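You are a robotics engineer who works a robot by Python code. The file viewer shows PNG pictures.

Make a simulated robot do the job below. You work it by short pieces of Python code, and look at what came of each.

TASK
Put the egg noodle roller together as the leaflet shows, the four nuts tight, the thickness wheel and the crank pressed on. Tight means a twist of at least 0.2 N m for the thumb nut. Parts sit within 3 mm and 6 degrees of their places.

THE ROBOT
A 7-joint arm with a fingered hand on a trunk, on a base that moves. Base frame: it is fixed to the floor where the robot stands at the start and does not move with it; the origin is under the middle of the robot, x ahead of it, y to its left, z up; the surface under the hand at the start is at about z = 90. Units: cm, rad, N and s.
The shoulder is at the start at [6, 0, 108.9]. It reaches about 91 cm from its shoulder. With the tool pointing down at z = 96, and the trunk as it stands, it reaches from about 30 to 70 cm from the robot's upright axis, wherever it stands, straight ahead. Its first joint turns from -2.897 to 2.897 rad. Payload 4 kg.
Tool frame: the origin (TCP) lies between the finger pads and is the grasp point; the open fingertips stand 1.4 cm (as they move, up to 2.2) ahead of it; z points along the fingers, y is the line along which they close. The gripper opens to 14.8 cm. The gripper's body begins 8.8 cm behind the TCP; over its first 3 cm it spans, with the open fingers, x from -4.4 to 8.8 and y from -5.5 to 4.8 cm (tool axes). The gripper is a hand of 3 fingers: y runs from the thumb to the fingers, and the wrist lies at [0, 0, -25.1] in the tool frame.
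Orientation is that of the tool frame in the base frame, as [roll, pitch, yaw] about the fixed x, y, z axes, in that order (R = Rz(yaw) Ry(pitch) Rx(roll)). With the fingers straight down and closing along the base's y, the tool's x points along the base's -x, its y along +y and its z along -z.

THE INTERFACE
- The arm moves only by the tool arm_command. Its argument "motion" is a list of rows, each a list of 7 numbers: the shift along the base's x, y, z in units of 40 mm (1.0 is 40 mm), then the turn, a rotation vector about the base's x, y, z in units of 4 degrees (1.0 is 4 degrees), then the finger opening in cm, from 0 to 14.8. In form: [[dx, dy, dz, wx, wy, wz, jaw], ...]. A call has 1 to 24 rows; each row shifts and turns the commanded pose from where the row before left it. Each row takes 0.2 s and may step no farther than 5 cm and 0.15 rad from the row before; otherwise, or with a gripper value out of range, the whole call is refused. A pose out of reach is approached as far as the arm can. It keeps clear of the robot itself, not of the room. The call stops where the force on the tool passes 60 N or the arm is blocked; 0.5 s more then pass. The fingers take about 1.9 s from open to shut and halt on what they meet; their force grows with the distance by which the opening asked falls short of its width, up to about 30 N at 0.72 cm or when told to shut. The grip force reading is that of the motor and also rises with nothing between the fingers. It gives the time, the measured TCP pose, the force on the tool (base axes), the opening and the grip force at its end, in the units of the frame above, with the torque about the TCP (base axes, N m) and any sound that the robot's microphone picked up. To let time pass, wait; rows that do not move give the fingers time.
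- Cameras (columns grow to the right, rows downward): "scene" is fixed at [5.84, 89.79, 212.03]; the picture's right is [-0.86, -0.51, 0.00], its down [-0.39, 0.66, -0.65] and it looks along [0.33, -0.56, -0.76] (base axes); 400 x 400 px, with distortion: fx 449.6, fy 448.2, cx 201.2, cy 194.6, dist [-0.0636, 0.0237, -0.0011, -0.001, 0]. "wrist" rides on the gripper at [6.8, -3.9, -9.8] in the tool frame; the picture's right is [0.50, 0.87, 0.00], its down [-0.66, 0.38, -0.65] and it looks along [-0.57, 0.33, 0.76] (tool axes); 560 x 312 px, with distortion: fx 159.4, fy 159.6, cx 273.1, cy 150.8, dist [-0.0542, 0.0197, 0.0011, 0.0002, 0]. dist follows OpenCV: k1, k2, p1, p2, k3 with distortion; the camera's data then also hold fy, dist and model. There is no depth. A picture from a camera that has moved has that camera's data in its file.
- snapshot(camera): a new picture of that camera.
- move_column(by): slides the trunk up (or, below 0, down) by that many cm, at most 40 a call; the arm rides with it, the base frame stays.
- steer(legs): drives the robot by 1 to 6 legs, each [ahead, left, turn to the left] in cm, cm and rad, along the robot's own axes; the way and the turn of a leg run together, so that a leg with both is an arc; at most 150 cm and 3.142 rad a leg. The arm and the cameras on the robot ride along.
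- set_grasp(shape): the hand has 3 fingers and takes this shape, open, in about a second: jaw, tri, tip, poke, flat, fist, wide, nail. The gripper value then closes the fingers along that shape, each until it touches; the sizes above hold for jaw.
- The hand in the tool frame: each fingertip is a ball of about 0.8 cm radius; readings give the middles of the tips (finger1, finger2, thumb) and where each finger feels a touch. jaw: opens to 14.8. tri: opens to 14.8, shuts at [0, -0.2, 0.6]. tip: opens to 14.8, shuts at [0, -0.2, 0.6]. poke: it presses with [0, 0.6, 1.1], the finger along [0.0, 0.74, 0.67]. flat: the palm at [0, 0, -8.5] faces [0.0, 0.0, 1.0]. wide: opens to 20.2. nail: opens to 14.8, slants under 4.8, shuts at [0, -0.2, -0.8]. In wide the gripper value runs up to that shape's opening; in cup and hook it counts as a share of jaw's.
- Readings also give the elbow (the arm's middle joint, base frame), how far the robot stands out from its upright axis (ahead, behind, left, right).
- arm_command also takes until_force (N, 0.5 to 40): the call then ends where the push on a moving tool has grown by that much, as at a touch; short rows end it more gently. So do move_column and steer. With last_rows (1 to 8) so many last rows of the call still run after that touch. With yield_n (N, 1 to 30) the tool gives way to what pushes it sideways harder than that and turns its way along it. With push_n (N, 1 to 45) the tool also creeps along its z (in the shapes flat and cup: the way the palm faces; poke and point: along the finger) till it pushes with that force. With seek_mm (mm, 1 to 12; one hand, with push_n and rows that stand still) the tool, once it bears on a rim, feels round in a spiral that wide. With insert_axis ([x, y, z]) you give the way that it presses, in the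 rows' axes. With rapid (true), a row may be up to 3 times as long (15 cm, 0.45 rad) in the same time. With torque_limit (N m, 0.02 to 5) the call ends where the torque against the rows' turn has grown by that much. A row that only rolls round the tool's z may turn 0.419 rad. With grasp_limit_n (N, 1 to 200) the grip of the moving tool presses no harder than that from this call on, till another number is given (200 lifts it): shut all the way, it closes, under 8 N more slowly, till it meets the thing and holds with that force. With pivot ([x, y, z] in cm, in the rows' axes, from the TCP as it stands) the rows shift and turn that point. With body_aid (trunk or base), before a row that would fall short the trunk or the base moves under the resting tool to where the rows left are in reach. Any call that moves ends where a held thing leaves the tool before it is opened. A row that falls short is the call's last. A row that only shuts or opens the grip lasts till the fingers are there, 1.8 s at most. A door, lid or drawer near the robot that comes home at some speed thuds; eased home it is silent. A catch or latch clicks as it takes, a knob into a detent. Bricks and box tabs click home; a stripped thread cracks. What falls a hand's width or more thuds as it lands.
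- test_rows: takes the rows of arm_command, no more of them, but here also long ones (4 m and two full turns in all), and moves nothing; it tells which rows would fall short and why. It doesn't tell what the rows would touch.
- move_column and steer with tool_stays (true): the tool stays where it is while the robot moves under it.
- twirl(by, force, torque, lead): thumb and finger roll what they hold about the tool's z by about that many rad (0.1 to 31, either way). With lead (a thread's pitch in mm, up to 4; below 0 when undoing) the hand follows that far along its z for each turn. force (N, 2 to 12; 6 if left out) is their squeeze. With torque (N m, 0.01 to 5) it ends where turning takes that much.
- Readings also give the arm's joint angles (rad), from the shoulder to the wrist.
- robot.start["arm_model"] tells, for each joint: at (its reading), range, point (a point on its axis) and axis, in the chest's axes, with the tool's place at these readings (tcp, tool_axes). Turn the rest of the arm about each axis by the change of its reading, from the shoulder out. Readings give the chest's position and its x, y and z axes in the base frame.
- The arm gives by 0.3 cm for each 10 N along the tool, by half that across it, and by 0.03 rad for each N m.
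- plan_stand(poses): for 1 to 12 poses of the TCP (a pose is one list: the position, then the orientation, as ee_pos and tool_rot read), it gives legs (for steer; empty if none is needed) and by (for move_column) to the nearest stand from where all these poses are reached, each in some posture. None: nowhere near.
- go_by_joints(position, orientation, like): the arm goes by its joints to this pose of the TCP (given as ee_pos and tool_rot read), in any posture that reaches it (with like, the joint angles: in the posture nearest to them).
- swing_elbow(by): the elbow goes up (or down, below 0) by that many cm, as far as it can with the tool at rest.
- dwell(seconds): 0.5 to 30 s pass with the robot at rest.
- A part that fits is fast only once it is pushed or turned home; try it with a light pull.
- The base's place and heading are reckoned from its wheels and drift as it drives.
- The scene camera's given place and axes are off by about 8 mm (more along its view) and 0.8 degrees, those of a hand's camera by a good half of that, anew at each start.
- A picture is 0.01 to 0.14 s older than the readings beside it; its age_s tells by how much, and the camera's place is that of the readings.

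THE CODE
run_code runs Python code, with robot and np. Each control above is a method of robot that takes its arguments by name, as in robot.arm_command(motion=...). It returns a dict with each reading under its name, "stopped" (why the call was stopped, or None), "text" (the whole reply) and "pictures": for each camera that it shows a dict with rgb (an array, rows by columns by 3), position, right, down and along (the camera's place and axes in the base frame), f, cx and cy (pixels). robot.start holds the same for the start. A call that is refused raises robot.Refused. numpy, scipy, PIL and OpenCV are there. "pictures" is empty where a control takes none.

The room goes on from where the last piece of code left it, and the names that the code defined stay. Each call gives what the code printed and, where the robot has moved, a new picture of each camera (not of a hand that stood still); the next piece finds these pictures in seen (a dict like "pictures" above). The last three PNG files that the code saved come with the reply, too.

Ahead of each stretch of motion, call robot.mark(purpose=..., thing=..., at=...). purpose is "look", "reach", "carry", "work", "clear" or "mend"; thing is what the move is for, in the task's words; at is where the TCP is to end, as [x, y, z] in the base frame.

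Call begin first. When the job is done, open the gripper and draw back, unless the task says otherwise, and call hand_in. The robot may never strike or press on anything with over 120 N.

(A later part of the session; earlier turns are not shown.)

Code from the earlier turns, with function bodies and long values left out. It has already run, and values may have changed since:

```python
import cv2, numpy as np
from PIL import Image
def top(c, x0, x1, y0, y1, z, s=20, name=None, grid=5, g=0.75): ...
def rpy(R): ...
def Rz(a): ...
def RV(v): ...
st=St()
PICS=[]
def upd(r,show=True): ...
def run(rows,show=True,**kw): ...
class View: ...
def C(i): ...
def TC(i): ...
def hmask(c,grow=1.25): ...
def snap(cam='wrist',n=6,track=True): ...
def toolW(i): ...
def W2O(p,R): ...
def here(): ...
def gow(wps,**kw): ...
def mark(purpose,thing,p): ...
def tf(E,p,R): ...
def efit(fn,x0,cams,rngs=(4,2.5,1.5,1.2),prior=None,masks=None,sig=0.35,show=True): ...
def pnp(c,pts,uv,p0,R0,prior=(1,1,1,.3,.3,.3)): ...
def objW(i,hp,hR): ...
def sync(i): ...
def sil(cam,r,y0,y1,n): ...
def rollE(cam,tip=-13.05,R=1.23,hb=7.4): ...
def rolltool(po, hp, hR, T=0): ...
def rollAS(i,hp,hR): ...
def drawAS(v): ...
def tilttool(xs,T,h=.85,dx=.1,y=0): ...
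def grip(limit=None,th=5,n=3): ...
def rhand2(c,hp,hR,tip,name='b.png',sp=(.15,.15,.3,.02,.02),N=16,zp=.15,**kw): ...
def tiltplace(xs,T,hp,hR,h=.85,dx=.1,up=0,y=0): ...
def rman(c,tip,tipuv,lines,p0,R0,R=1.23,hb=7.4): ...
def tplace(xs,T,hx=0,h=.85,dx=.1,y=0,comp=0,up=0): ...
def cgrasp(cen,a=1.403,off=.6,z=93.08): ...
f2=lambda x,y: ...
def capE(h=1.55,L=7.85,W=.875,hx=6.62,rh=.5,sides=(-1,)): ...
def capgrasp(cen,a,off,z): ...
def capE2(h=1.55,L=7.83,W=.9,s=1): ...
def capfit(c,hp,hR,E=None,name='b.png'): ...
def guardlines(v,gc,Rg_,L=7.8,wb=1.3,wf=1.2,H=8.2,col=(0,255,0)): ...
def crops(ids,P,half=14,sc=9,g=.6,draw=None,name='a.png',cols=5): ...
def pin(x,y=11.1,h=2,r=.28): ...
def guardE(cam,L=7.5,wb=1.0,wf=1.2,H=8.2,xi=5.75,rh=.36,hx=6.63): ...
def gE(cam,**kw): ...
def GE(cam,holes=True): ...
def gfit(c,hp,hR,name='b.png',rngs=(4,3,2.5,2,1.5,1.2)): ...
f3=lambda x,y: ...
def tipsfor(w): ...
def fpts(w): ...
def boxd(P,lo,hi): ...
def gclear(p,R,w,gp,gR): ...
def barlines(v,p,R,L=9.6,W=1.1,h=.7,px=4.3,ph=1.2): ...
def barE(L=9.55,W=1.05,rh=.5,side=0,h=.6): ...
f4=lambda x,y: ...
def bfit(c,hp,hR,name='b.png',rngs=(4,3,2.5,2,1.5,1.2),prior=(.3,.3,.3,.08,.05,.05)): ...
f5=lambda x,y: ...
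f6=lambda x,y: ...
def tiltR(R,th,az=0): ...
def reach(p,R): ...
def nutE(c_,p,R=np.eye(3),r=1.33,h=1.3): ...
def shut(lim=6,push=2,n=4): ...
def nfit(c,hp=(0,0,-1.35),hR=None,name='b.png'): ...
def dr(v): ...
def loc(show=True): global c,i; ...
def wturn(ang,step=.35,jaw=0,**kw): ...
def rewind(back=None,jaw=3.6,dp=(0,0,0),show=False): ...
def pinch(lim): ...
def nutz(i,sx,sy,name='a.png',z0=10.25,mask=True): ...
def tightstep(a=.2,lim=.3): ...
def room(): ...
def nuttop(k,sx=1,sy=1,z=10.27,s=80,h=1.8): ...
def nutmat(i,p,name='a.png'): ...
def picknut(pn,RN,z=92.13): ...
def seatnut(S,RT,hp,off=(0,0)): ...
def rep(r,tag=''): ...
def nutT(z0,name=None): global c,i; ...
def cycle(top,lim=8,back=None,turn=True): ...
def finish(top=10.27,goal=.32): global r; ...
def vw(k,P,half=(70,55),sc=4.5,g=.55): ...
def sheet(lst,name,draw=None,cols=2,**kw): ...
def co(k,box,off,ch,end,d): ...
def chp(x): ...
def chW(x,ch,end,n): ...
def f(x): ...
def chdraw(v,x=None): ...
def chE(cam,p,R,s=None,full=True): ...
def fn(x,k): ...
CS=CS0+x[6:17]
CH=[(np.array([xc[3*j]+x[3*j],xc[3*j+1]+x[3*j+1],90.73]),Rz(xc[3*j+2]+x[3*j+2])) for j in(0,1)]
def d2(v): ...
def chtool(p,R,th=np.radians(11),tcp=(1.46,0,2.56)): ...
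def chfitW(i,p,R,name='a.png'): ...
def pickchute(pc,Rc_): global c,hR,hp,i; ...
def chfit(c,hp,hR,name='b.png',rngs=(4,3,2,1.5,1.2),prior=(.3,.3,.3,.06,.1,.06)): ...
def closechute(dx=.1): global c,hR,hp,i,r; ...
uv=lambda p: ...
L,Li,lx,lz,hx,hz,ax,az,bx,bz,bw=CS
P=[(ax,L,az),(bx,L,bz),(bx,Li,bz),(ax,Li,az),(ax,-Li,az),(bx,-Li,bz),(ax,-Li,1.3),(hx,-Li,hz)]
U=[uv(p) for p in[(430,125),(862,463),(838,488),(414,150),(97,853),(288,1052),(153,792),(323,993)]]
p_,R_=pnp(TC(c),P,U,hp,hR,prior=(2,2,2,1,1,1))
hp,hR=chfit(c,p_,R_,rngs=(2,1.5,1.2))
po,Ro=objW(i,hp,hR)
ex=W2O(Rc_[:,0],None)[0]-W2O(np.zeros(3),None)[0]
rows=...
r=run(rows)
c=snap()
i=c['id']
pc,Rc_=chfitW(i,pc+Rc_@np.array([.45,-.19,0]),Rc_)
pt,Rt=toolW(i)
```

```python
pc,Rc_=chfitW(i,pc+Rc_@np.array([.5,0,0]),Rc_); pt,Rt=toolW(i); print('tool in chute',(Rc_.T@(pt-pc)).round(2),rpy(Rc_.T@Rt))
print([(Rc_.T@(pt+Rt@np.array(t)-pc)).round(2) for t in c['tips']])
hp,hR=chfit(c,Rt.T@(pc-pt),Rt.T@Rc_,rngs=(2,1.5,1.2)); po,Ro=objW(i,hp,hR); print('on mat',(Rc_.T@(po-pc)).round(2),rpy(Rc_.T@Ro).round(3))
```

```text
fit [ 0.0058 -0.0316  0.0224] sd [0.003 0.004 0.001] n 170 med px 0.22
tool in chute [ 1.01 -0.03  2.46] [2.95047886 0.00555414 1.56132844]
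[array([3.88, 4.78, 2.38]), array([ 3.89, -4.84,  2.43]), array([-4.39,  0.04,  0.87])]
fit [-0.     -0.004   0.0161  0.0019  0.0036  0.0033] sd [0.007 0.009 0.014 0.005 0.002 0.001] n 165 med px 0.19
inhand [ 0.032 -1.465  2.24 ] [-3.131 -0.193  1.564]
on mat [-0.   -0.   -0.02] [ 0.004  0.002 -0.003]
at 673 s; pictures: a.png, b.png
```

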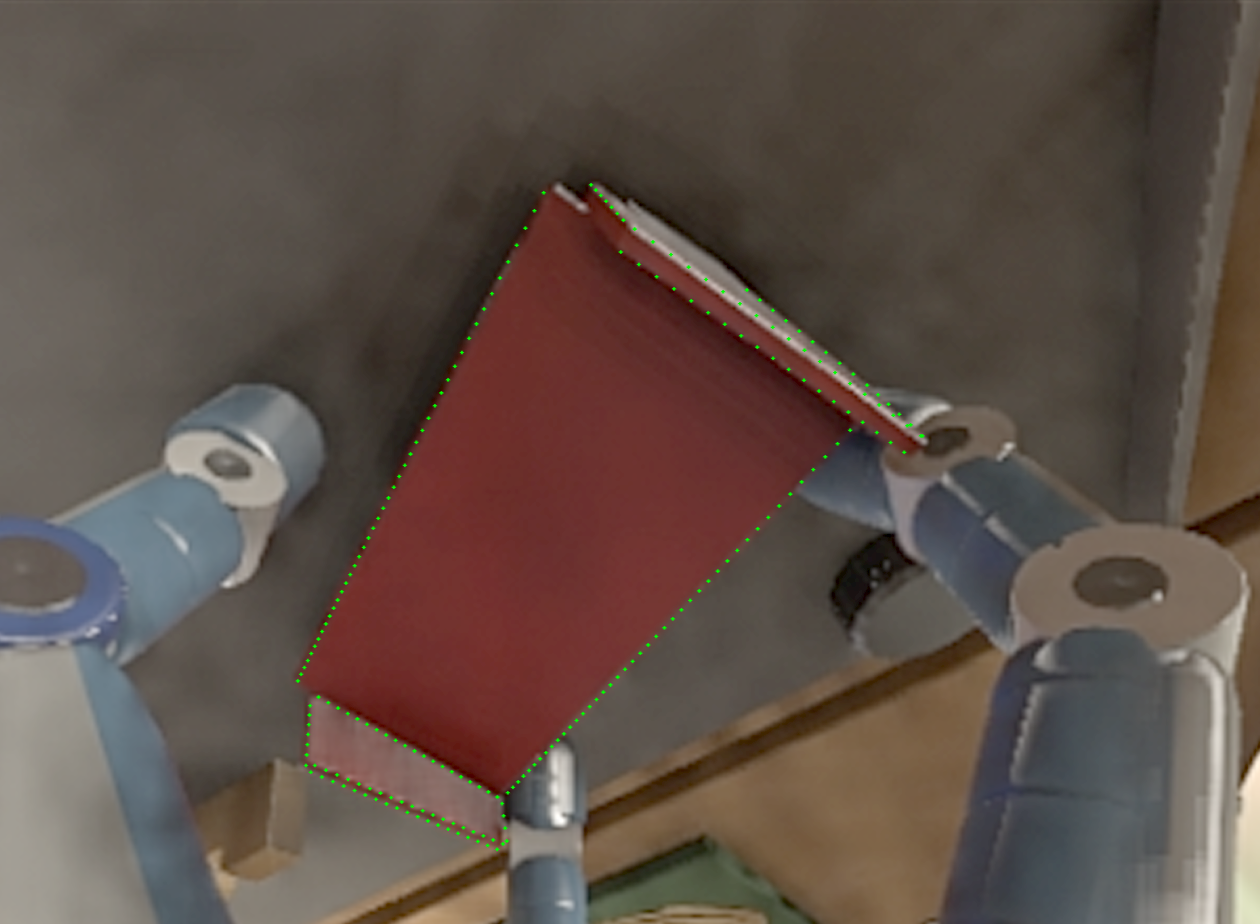

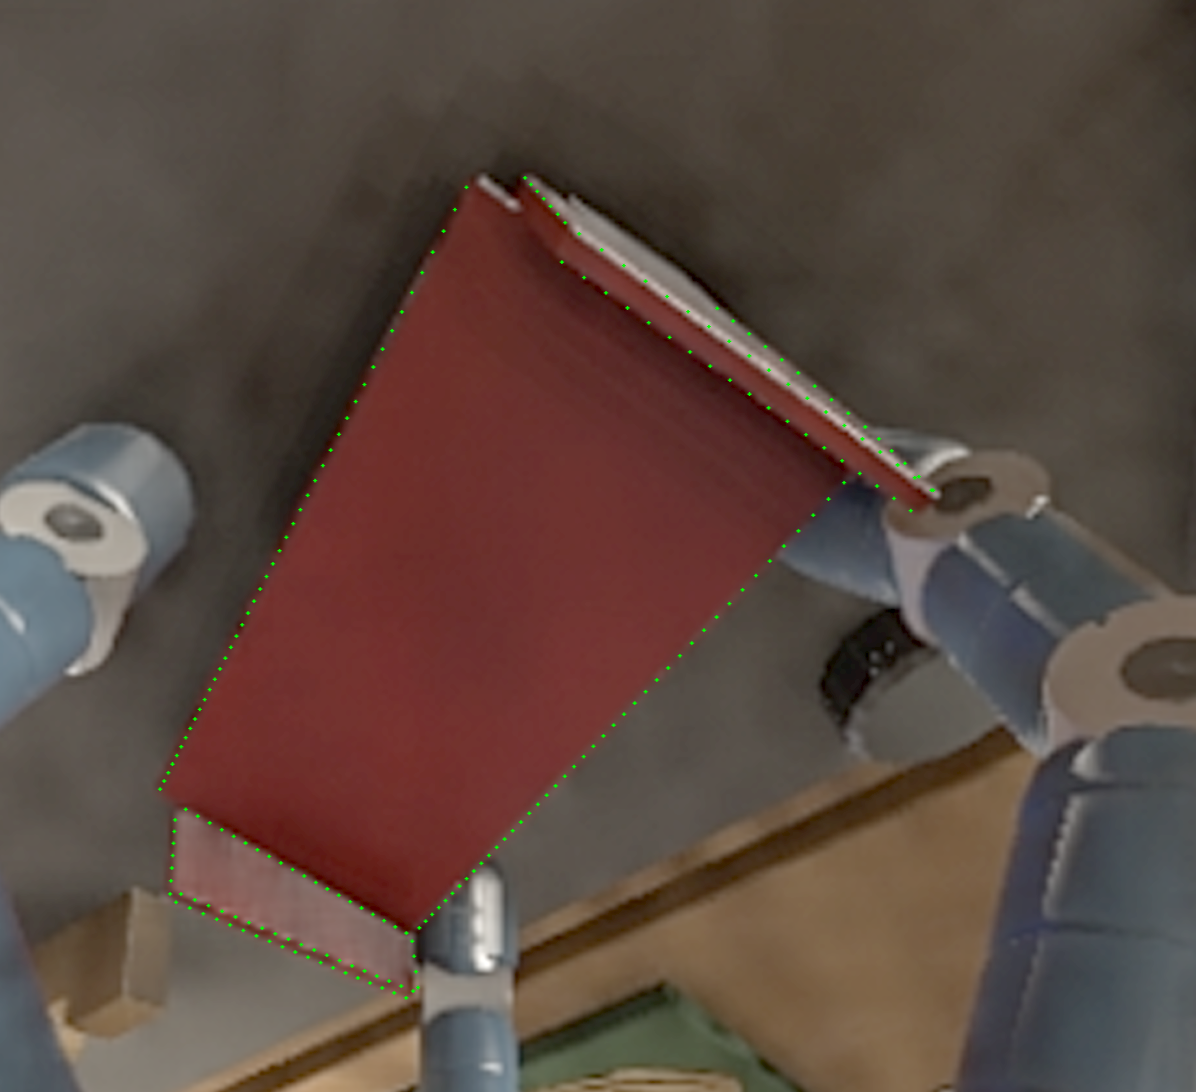

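```python
def chtool2(p,R,th=np.radians(15.5),w=8.5,xt=-3.12,zt_=.88):
    yt=np.array([np.cos(th),0,np.sin(th)]); zt=np.array([np.sin(th),0,-np.cos(th)])
    return chtool(p,R,th,np.array([xt,0,zt_])+(w/2+.78)*yt-.55*zt)
sync(i); pG,RG=chtool2(pc,Rc_); print((Rc_.T@(pG-pc)).round(2))
mark('mend','chute',pG)
p0,R0=here()
r=gow([((p0+pG)/2+[0,0,.2]+Rc_[:,0]*.25,RG,9.3),(pG+[0,0,.05],RG,8.5)],v=.35,w=.04,ease=False,hold=1); print(r['fingertips'])
def chstate(name='b.png'):
    global c,i,hp,hR
    c=snap(); i=c['id']; pt,Rt=toolW(i); hp,hR=chfit(c,Rt.T@(pc-pt),Rt.T@Rc_,name=name,rngs=(5,4,3,2,1.5,1.2)); po,Ro=objW(i,hp,hR)
    print('on mat',(Rc_.T@(po-pc)).round(2),rpy(Rc_.T@Ro).round(3),'tips in chute',[(hR.T@(np.array(t)-hp)).round(2) for t in c['tips']])
chstate()
```

```text
[ 1.58 -0.    2.75]
t 674.7 pos [57.27, -49.04, 93.6] rot [2.868, 0.001, 0.266] F [-1.1, -1.0, 0.0] T [0.02, 0.01, 0.01] w 7.82 g 0.2 stop None
   | joints allow a turn about the tool's z of: [2.618, -4.538]
[[3.92, 2.25, 0.63], [-3.97, 2.31, 0.55], [0.0, -4.85, 0.6]]
pic 191 wrist
fit [-0.0711  0.1039 -0.0115  0.0022  0.0066  0.0033] sd [0.008 0.01  0.016 0.005 0.002 0.001] n 176 med px 0.28
inhand [-0.065 -2.13   2.272] [-3.135 -0.276  1.576]
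on mat [ 0.1  -0.07  0.04] [ 0.007  0.002 -0.001] tips in chute [array([3.75, 4.02, 2.74]), array([ 3.82, -3.86,  2.9 ]), array([-3.07,  0.06,  0.87])]
at 675 s; pictures: scene, wrist, b.png
```

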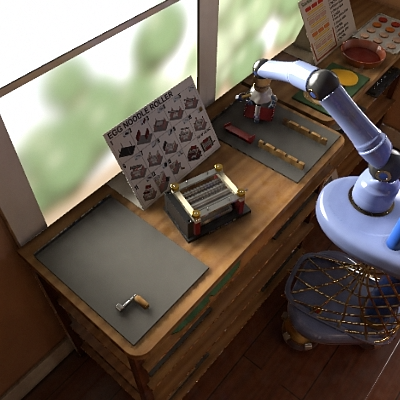

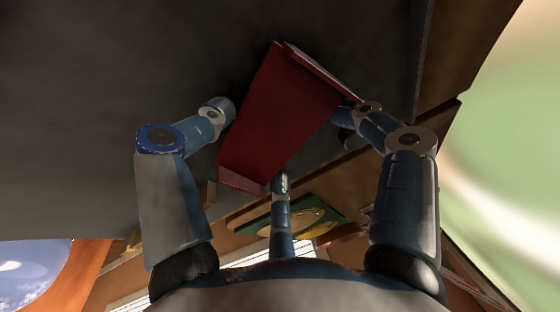

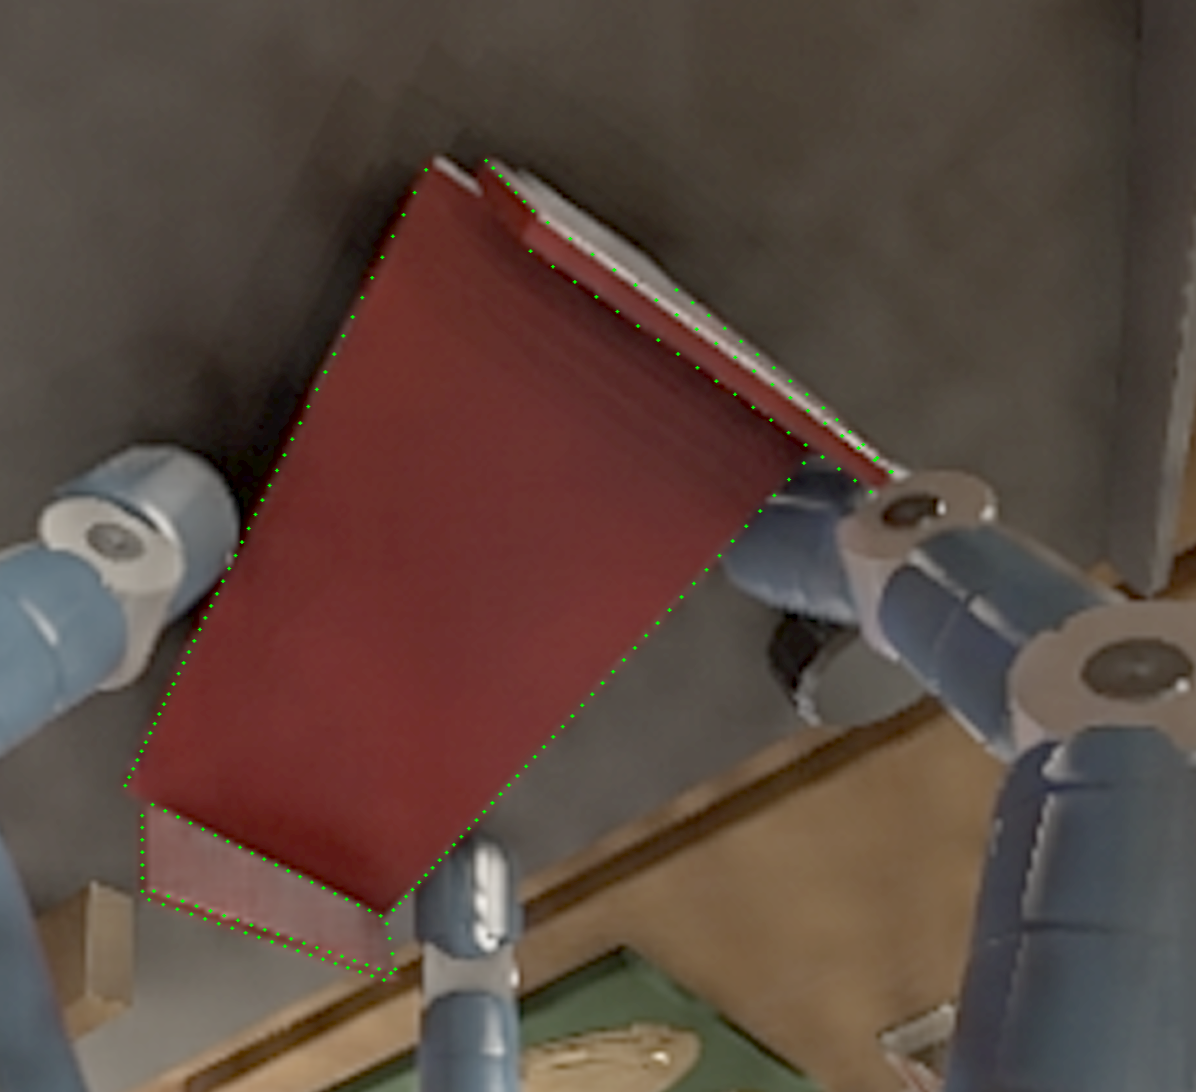

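```python
r=run([[0,0,-.01,0,0,0,7.8],[0,0,0,0,0,0,7.8]],grasp_limit_n=6); print(r['fingertips']); chstate()
```

```text
t 675.9 pos [57.27, -49.01, 93.62] rot [2.868, 0.001, 0.266] F [-0.2, 0.0, -0.5] T [0.03, 0.03, 0.02] w 7.83 g 0.1 stop None
   | touch: [-, -, [-0.01, -5.22, 1.55]]
   | joints allow a turn about the tool's z of: [2.618, -4.538]
[[4.04, 2.42, 0.62], [-4.12, 2.42, 0.58], [0.02, -4.73, 0.57]]
pic 192 wrist
fit [-0.056   0.1801 -0.0154  0.0076  0.0105 -0.0022] sd [0.008 0.01  0.017 0.004 0.002 0.001] n 177 med px 0.3
inhand [-0.059 -2.029  2.285] [-3.131 -0.281  1.569]
on mat [ 0.17 -0.06  0.06] [0.009 0.008 0.005] tips in chute [array([3.82, 4.12, 2.79]), array([ 3.8 , -4.04,  2.91]), array([-3.07,  0.09,  0.9 ])]
at 676 s; pictures: scene, wrist, b.png
```

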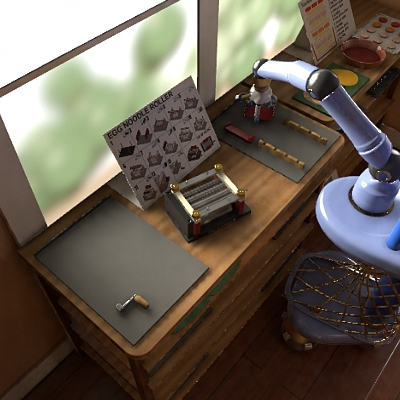

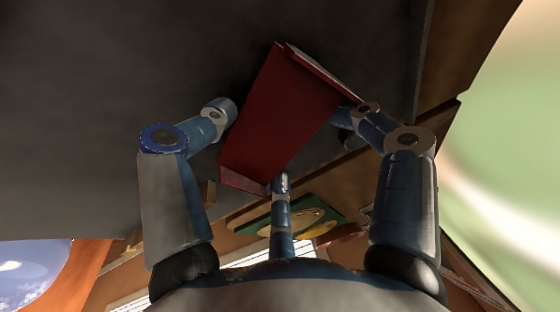

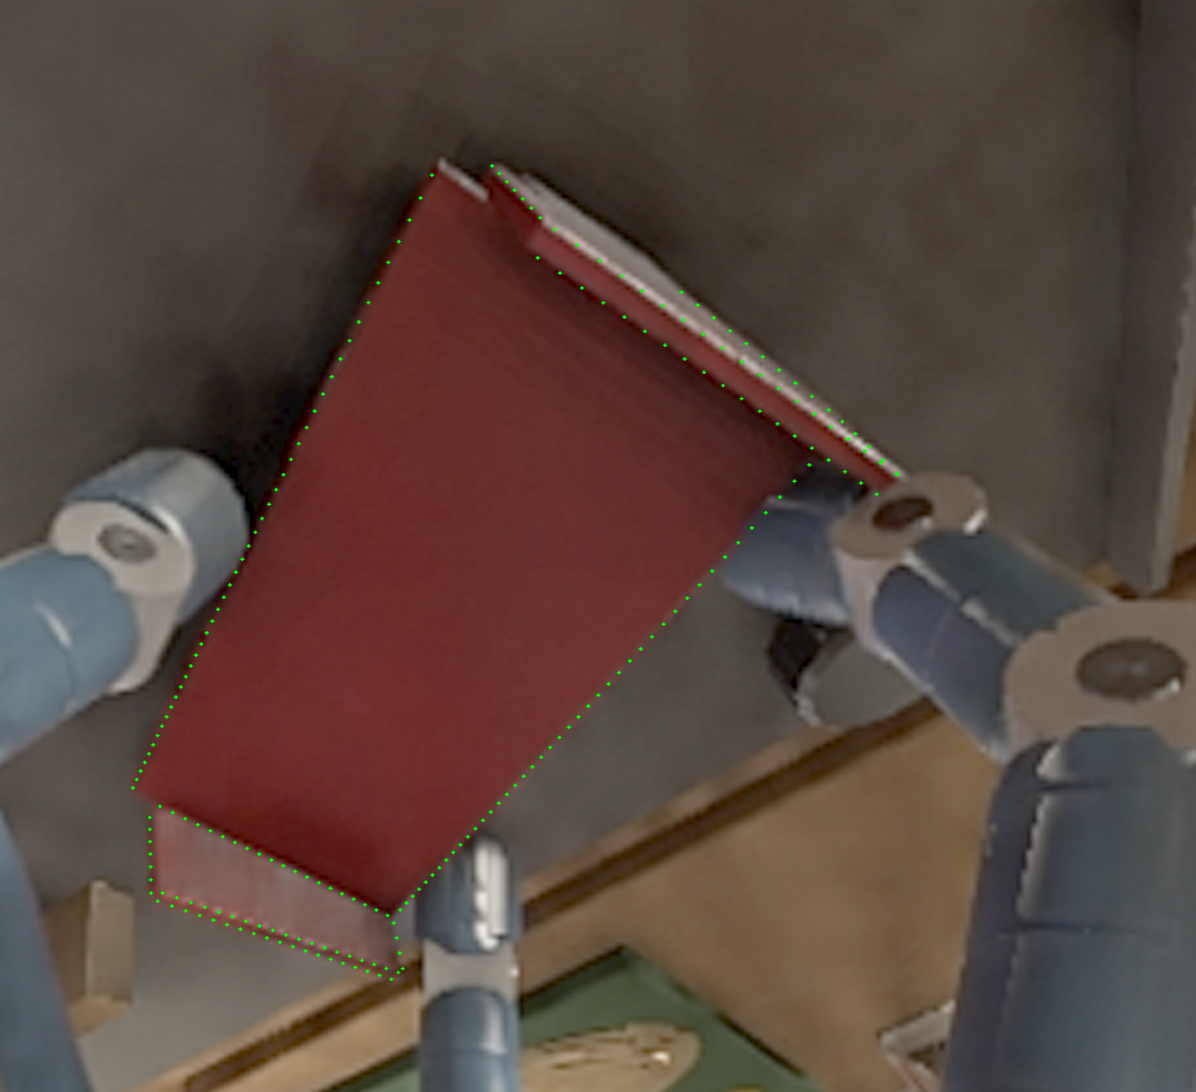

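```python
r=run([[0,0,0,0,0,0,7.2]]*2,grasp_limit_n=6); print(r['fingertips']); chstate()
```

```text
t 677.4 pos [57.28, -49.03, 93.6] rot [2.868, 0.001, 0.266] F [0.5, 0.1, -0.7] T [0.0, 0.0, 0.03] w 7.22 g 0.1 stop stopped in row 2: the held thing left the tool; the commanded pose is now the measured one
   | mean force: [-0.05, 0.34, 0.6]
   | joints allow a turn about the tool's z of: [2.618, -4.538]
   | stopped in row 2: the held thing left the tool; the commanded pose is now the measured one
[[3.7, 2.16, 0.63], [-3.8, 2.27, 0.58], [0.03, -4.59, 0.57]]
pic 193 wrist
fit [-0.1187  0.6414  0.0372 -0.1536  0.0009 -0.0052] sd [0.009 0.009 0.014 0.004 0.002 0.001] n 177 med px 0.22
inhand [-0.116 -1.58   2.304] [-3.141 -0.12   1.569]
on mat [ 0.63 -0.12  0.14] [-0.    -0.154  0.005] tips in chute [array([3.52, 3.81, 2.11]), array([ 3.61, -3.69,  2.18]), array([-3.2 ,  0.15,  1.36])]
at 677 s; pictures: scene, wrist, b.png
```

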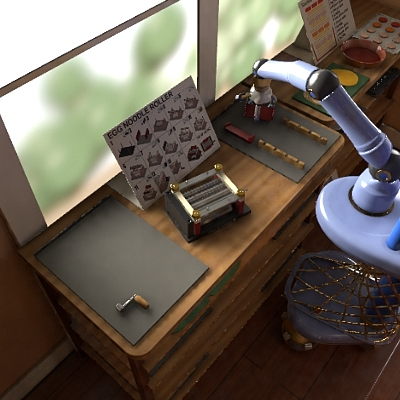

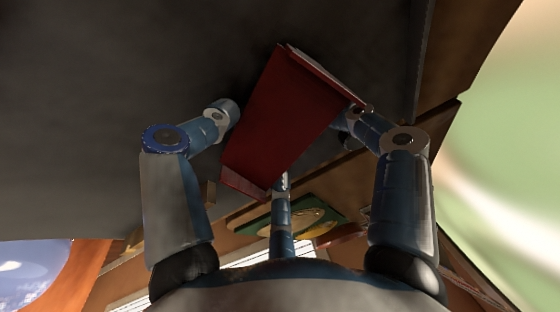

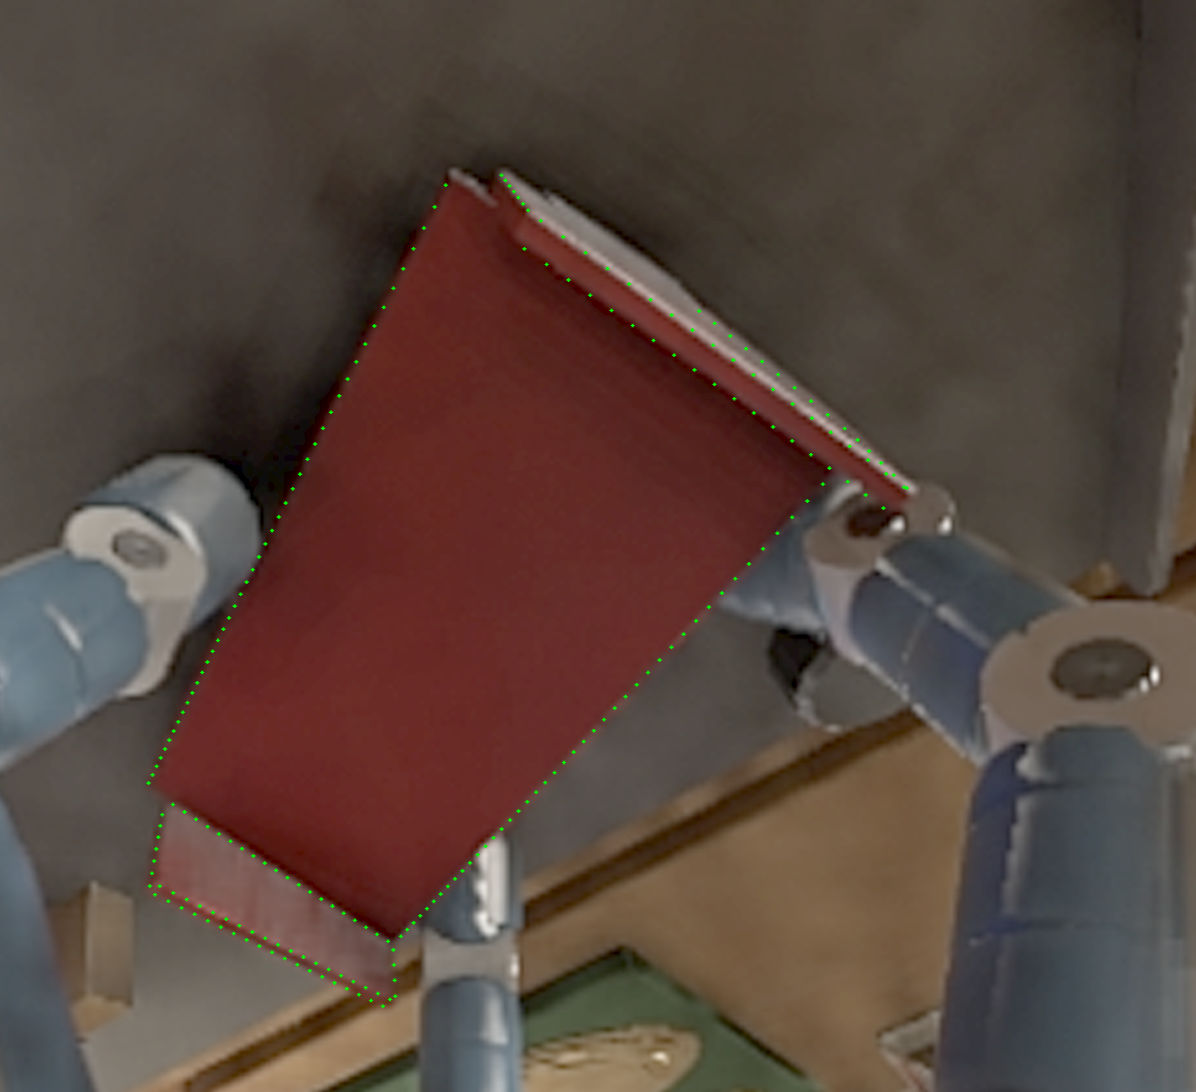

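```python
po,Ro=objW(i,hp,hR); pc2=pc+Rc_@np.array([.65,-.12,0])
def chtool3(p,R,th=np.radians(-10),F=(.4,0,2.8),yf=4.04):
    yt=np.array([np.cos(th),0,np.sin(th)]); zt=np.array([np.sin(th),0,-np.cos(th)])
    return chtool(p,R,th,np.array(F)-yf*yt-.55*zt)
pG,RG=chtool3(pc2,Rc_); print(pG,rpy(RG),reach(pG,RG))
im=top(C(187),40,70,-60,-26,93.3,s=28,grid=2,g=.55)
def mk(p,r_,col):
    cv2.circle(im,(int((-26-p[1])*28),int((70-p[0])*28)),int(r_*28),col,1)
for t in[(7.8,4.5,.5),(-7.8,4.5,.5),(0,-9,.5)]: q=pG+RG@np.array(t); print(q.round(2)); mk(q,.95,(0,255,0))
pG0,RG0=chtool3(*CH[0])
for t in[(7.8,4.5,.5),(-7.8,4.5,.5),(0,-9,.5)]: q=pG0+RG0@np.array(t); print(q.round(2)); mk(q,.95,(255,0,255))
Image.fromarray(im).save('a.png')
im=top(C(36),40,70,-60,-22,93.3,s=24,grid=2,g=.55)
for t in[(7.8,4.5,.5),(-7.8,4.5,.5),(0,-9,.5)]:
    q=pG0+RG0@np.array(t); cv2.circle(im,(int((-22-q[1])*24),int((70-q[0])*24)),23,(255,0,255),1)
Image.fromarray(im).save('b.png')
```

```text
[ 55.65401271 -45.214514    94.7731829 ] [-2.96705973  0.          0.26525156] every row is in reach
[ 64.32 -47.36  93.5 ]
[ 49.27 -51.45  93.5 ]
[ 53.31 -36.58  95.84]
[ 50.27 -31.56  93.5 ]
[ 65.67 -34.08  93.5 ]
[ 55.82 -45.94  95.84]
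at 677 s; pictures: scene, wrist, a.png, b.png
```

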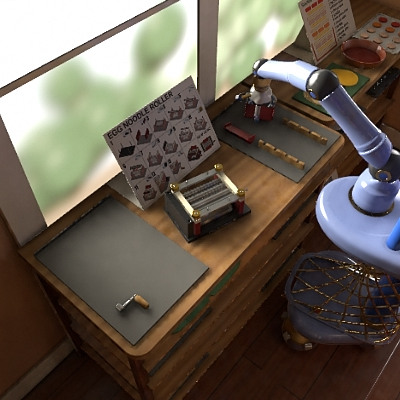

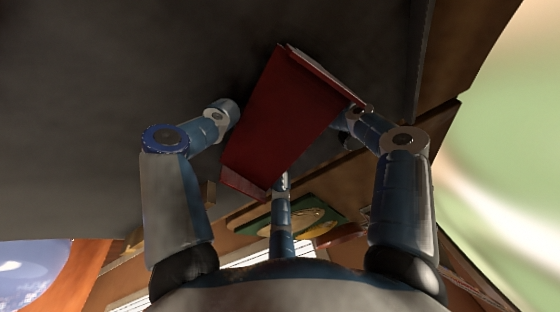

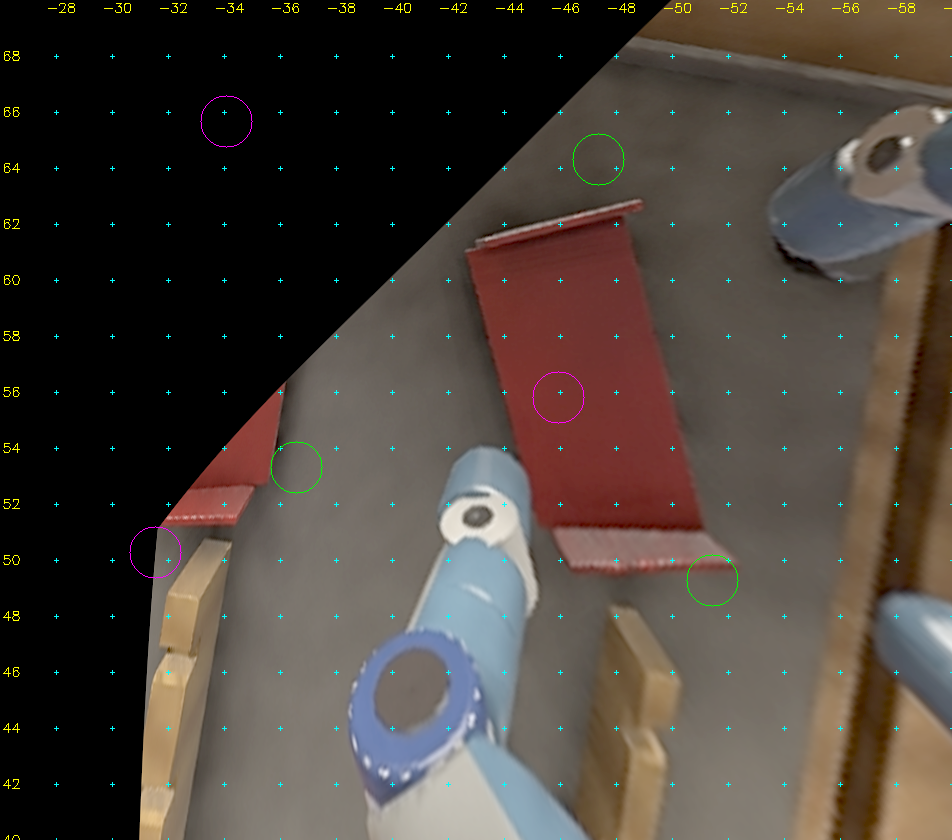

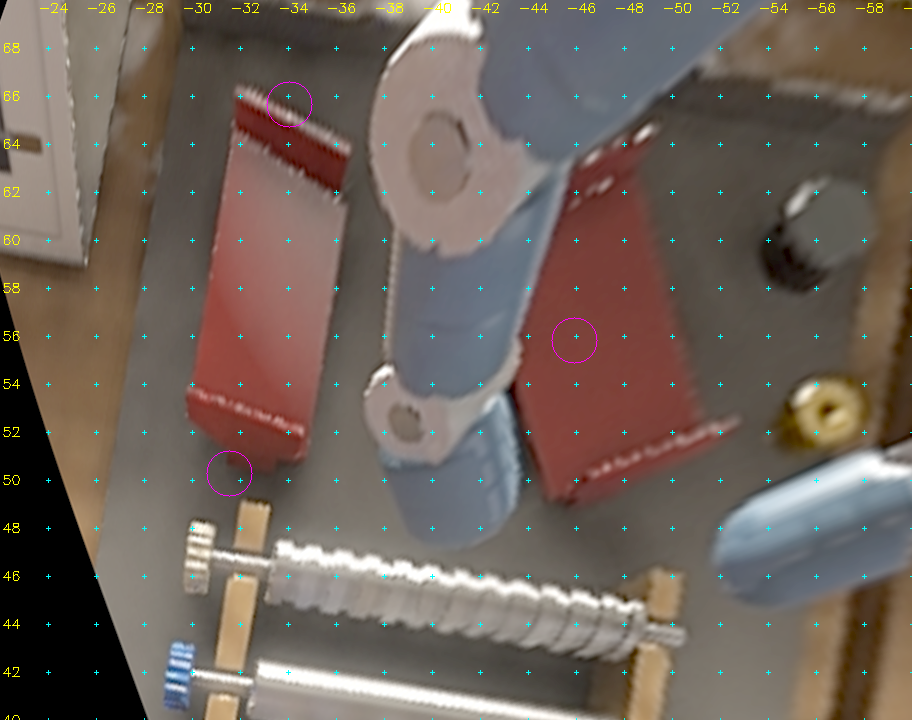

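```python
sync(i); p0,R0=here(); ex=W2O(Rc_[:,0],None)[0]-W2O(np.zeros(3),None)[0]
mark('mend','chute',pG)
r=run([[*map(float,ex*.05),0,0,0,j] if False else [float(ex[0]*.05),float(ex[1]*.05),.04,0,0,0,j] for j in(8.0,8.8,9.6,10.4)],show=False)
p1,_=here()
r=gow([(p1+[0,0,4],R0),(pG+[0,0,5],RG)],v=2,rnd=1,show=False)
r=robot.set_grasp(shape='wide'); upd(r); st.jaw=20.2; print(r['fingertips'])
r=gow([(pG+[0,0,3.2],RG,16.4)],v=.6,ease=False,hold=1); print(r['fingertips'])
c=snap(); i=c['id']
def chfitW(i,p,R,name='a.png',rngs=(5,4,3,2,1.5,1.2)):
    ci=C(i); E0=chE(ci,p,R); E0=np.c_[E0[:,:3]-p,E0[:,3:]]
    fn=lambda x,k:tf(E0,p+[x[0],x[1],0],Rz(x[2]))
    x=efit(fn,np.zeros(3),[ci],masks=[hmask(PICS[i],1.25)],rngs=rngs,prior=(.4,.4,.03))
    View(ci,(200,0,500,220),4.2,g=.55).dots(fn(x,0)).save(name); return p+[x[0],x[1],0],Rz(x[2])@R
pc,Rc_=chfitW(i,pc2,Rc_)
```

```text
t 681.6 pos [55.84, -45.07, 99.85] rot [-2.965, 0.001, 0.26] F [0.4, -0.2, 0.6] T [-0.01, 0.02, -0.03] w 18.99 g 0.1 stop None
[[9.38, 5.49, -1.09], [-9.57, 5.52, -1.11], [-0.04, -10.83, -1.12]]
t 683.2 pos [55.97, -44.89, 97.89] rot [-2.965, 0.001, 0.26] F [0.1, -0.2, -0.9] T [0.0, 0.01, 0.02] w 16.59 g 3.6 stop None
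   | joints allow a turn about the tool's z of: [2.443, -4.189]
[[7.79, 4.56, 0.07], [-7.56, 4.43, 0.17], [-0.01, -8.95, 0.09]]
pic 194 wrist
fit [0.0441 0.3556 0.0022] sd [0.005 0.005 0.001] n 209 med px 0.36
at 683 s; pictures: scene, wrist, a.png
```

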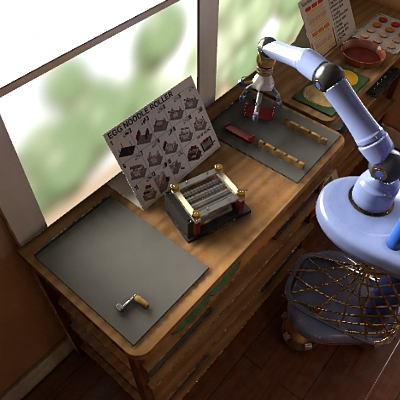

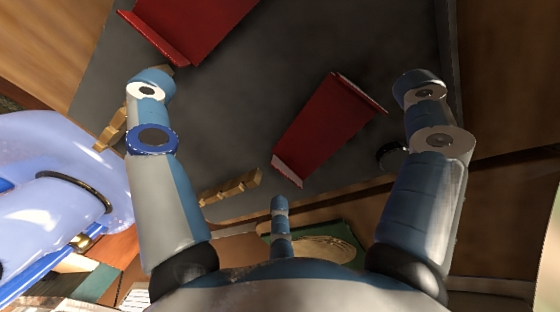

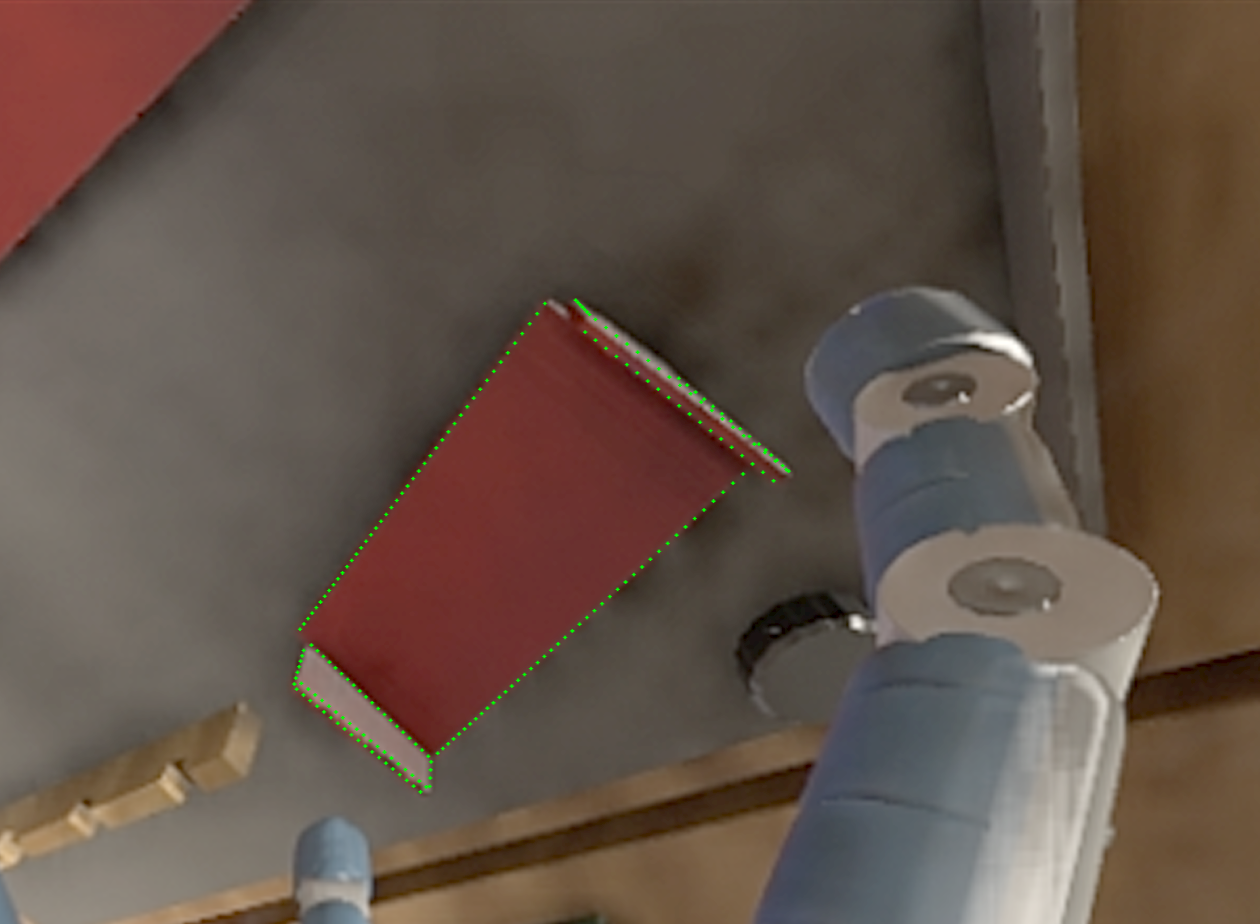

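```python
sync(i); pG,RG=chtool3(pc,Rc_)
mark('reach','chute',pG)
r=gow([(pG+[0,0,.3],RG,16.2),(pG,RG,15.6)],v=.8,ease=False,until_force=4); print(r['fingertips'])
r=run([[0]*6+[14.8]]*2,grasp_limit_n=6); print(r['fingertips'])
def chfit(c,hp,hR,name='b.png',rngs=(4,3,2,1.5,1.2),prior=(.3,.3,.3,.06,.1,.06)):
    tc=TC(c); E0=chE(tc,hp,hR); E0=np.c_[E0[:,:3]-hp,E0[:,3:]]
    fn=lambda x,k:tf(E0,hp+x[:3],RV(x[3:6]))
    x=efit(fn,np.zeros(6),[tc],masks=[hmask(c,1.15)],prior=prior,rngs=rngs)
    hp2,hR2=hp+x[:3],RV(x[3:6])@hR; print('inhand',hp2.round(3),rpy(hR2).round(3))
    if name: View(tc,(250,40,450,230),5.8,g=.55).dots(fn(x,0)).save(name)
    return hp2,hR2
chstate()
```

```text
t 685.0 pos [55.9, -44.58, 94.8] rot [-2.973, -0.001, 0.257] F [-0.3, -0.3, 0.5] T [0.01, 0.01, -0.01] w 14.83 g 0.1 stop None
   | joints allow a turn about the tool's z of: [2.443, -4.363]
[[7.15, 4.23, 0.58], [-6.98, 4.04, 0.51], [0.03, -8.4, 0.45]]
t 686.0 pos [55.9, -44.58, 94.81] rot [-2.973, -0.001, 0.257] F [0.3, 0.1, -0.2] T [-0.03, 0.0, 0.01] w 14.73 g 0.1 stop None
   | mean force: [-0.02, -0.05, 0.06]
   | joints allow a turn about the tool's z of: [2.443, -4.363]
[[7.09, 4.09, 0.63], [-7.11, 4.12, 0.57], [0.0, -8.22, 0.63]]
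pic 195 wrist
fit [-0.0421  0.1266  0.0177 -0.0043  0.0048 -0.0033] sd [0.011 0.019 0.017 0.006 0.003 0.002] n 149 med px 0.17
inhand [-0.019  4.099  3.343] [-3.14   0.174  1.566]
on mat [ 0.12 -0.04 -0.04] [ 0.005 -0.004  0.002] tips in chute [array([0.5 , 7.11, 2.66]), array([ 0.47, -7.09,  2.74]), array([-11.66,   0.09,   4.8 ])]
at 686 s; pictures: scene, wrist, b.png
```

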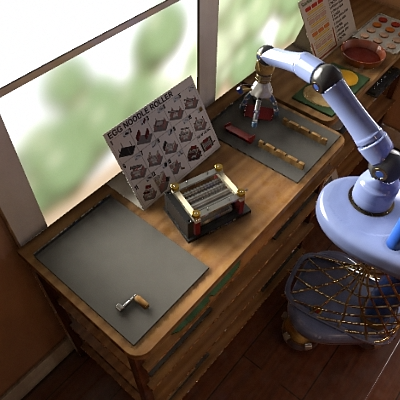

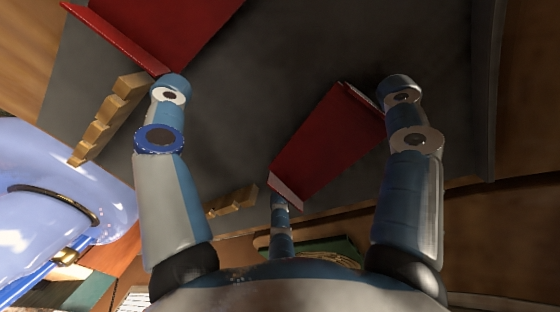

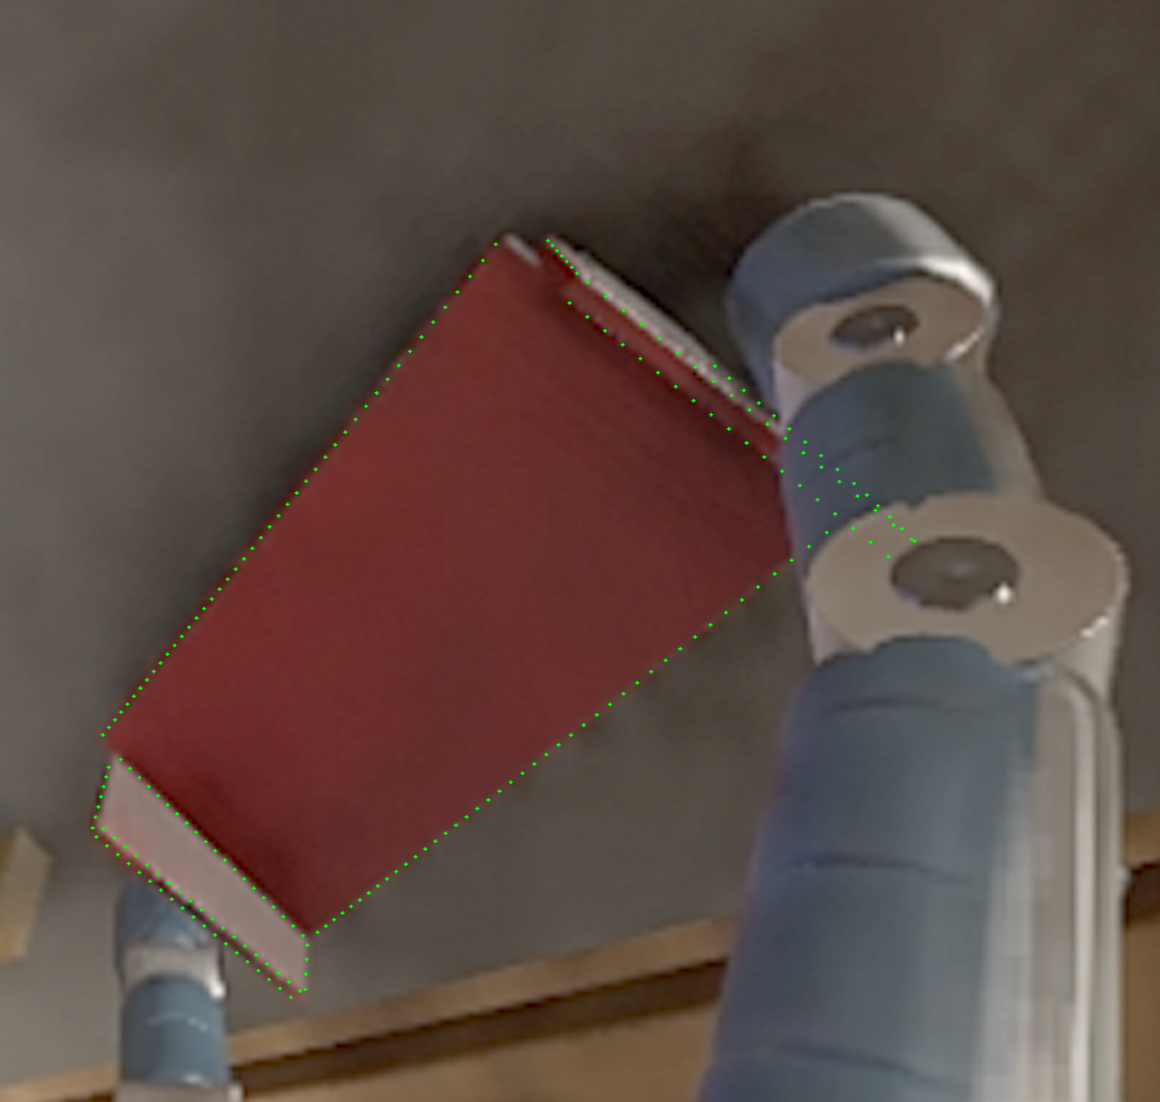

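```python
r=run([[0]*6+[13.3]]*2,grasp_limit_n=6); print(r['fingertips']); chstate()
```

```text
t 687.9 pos [55.9, -44.58, 94.8] rot [-2.973, -0.001, 0.257] F [-0.5, 0.1, -0.8] T [0.0, 0.01, 0.02] w 13.66 g 6.4 stop None
   | mean force: [0.19, -0.29, -0.22]
   | touch: [[6.02, 3.48, 0.21], [-5.98, 3.51, 0.28], -]
   | joints allow a turn about the tool's z of: [2.443, -4.363]
[[6.58, 3.5, 0.65], [-6.62, 3.49, 0.66], [-0.04, -6.97, 0.81]]
pic 196 wrist
fit [ 0.0217 -0.356   0.0268  0.0158  0.0103 -0.0055] sd [0.012 0.018 0.017 0.006 0.003 0.002] n 133 med px 0.18
inhand [0.046 3.608 3.341] [-3.135  0.154  1.564]
on mat [-0.36  0.02  0.03] [0.011 0.016 0.004] tips in chute [array([0.35, 6.55, 2.62]), array([ 0.25, -6.65,  2.72]), array([-10.06,   0.01,   4.13])]
at 688 s; pictures: scene, wrist, b.png
```

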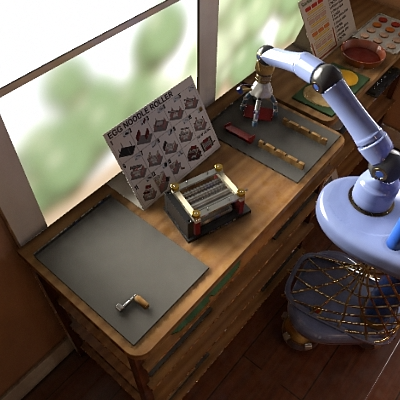

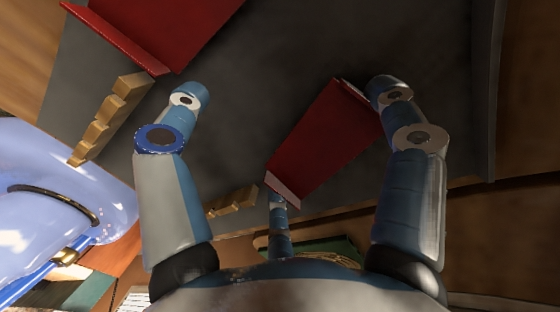

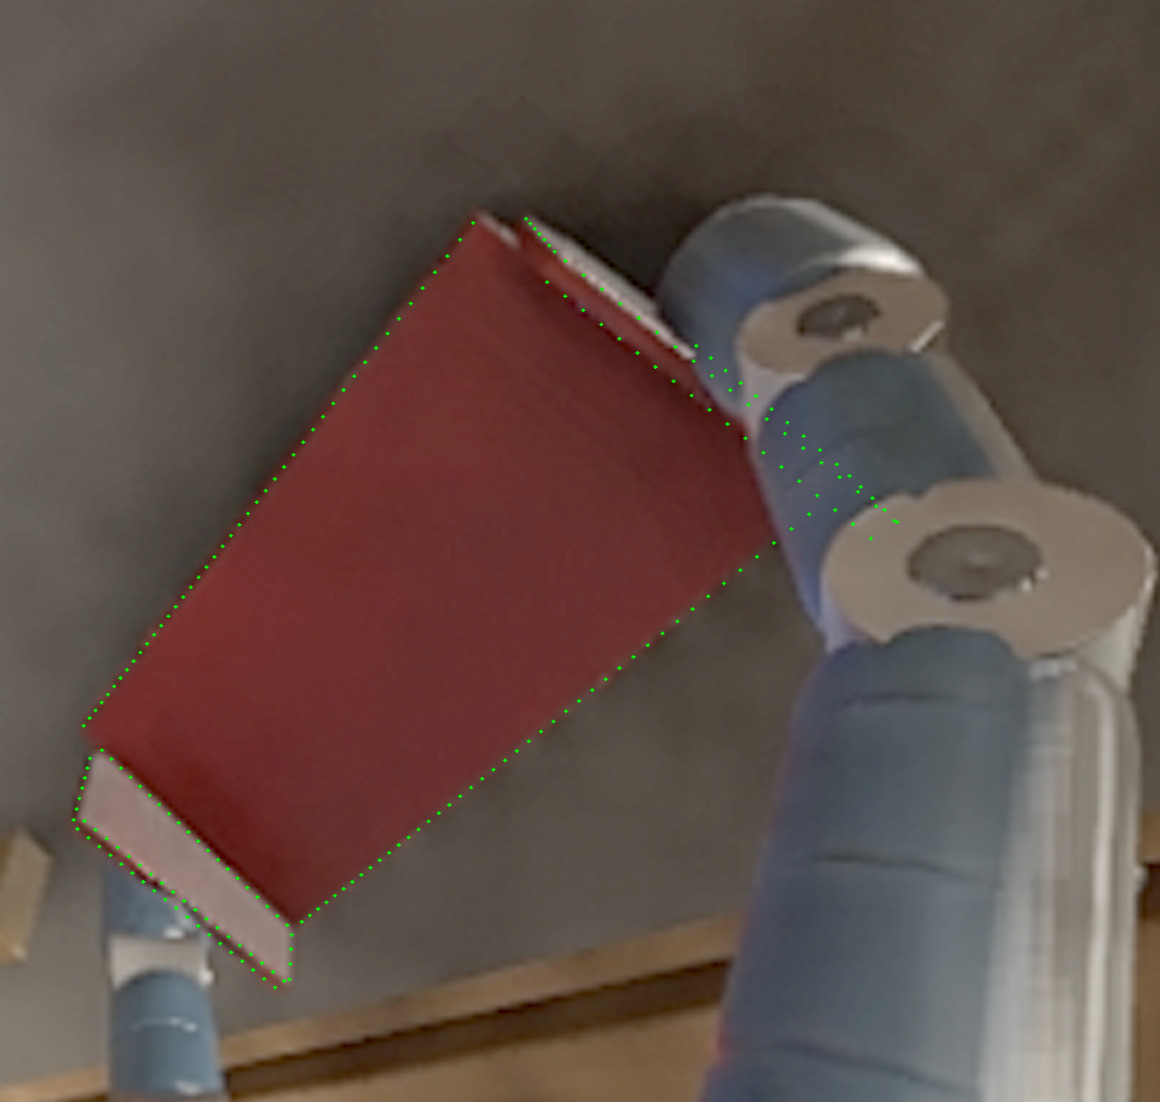

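```python
mark('carry','chute',here()[0]+[0,0,3])
r=run([[0,0,.08,0,0,0,12.9],[0,0,.2,0,0,0,12.9],[0,0,.25,0,0,0,12.9],[0,0,.22,0,0,0,12.9]],grasp_limit_n=7); print(r['fingertips'])
c=snap(); i=c['id']; hp,hR=chfit(c,hp,hR); print([(hR.T@(np.array(t)-hp)).round(2) for t in c['tips']])
```

```text
t 689.0 pos [55.88, -44.46, 97.7] rot [-2.973, -0.003, 0.257] F [0.9, 0.1, -1.2] T [0.05, 0.02, 0.04] w 13.44 g 6.7 stop None
   | touch: [[6.02, 3.45, 0.16], [-5.99, 3.35, 0.21], -]
   | joints allow a turn about the tool's z of: [2.443, -4.189]
[[6.58, 3.5, 0.65], [-6.55, 3.41, 0.69], [0.1, -6.93, 0.78]]
pic 197 wrist
fit [ 0.0258 -0.2029 -0.0155  0.0373  0.0004  0.0047] sd [0.012 0.019 0.019 0.007 0.003 0.002] n 135 med px 0.17
inhand [0.072 3.405 3.326] [-3.134  0.117  1.569]
[array([0.42, 6.53, 2.6 ]), array([ 0.3 , -6.6 ,  2.67]), array([-9.97,  0.07,  3.73])]
at 689 s; pictures: scene, wrist, b.png
```

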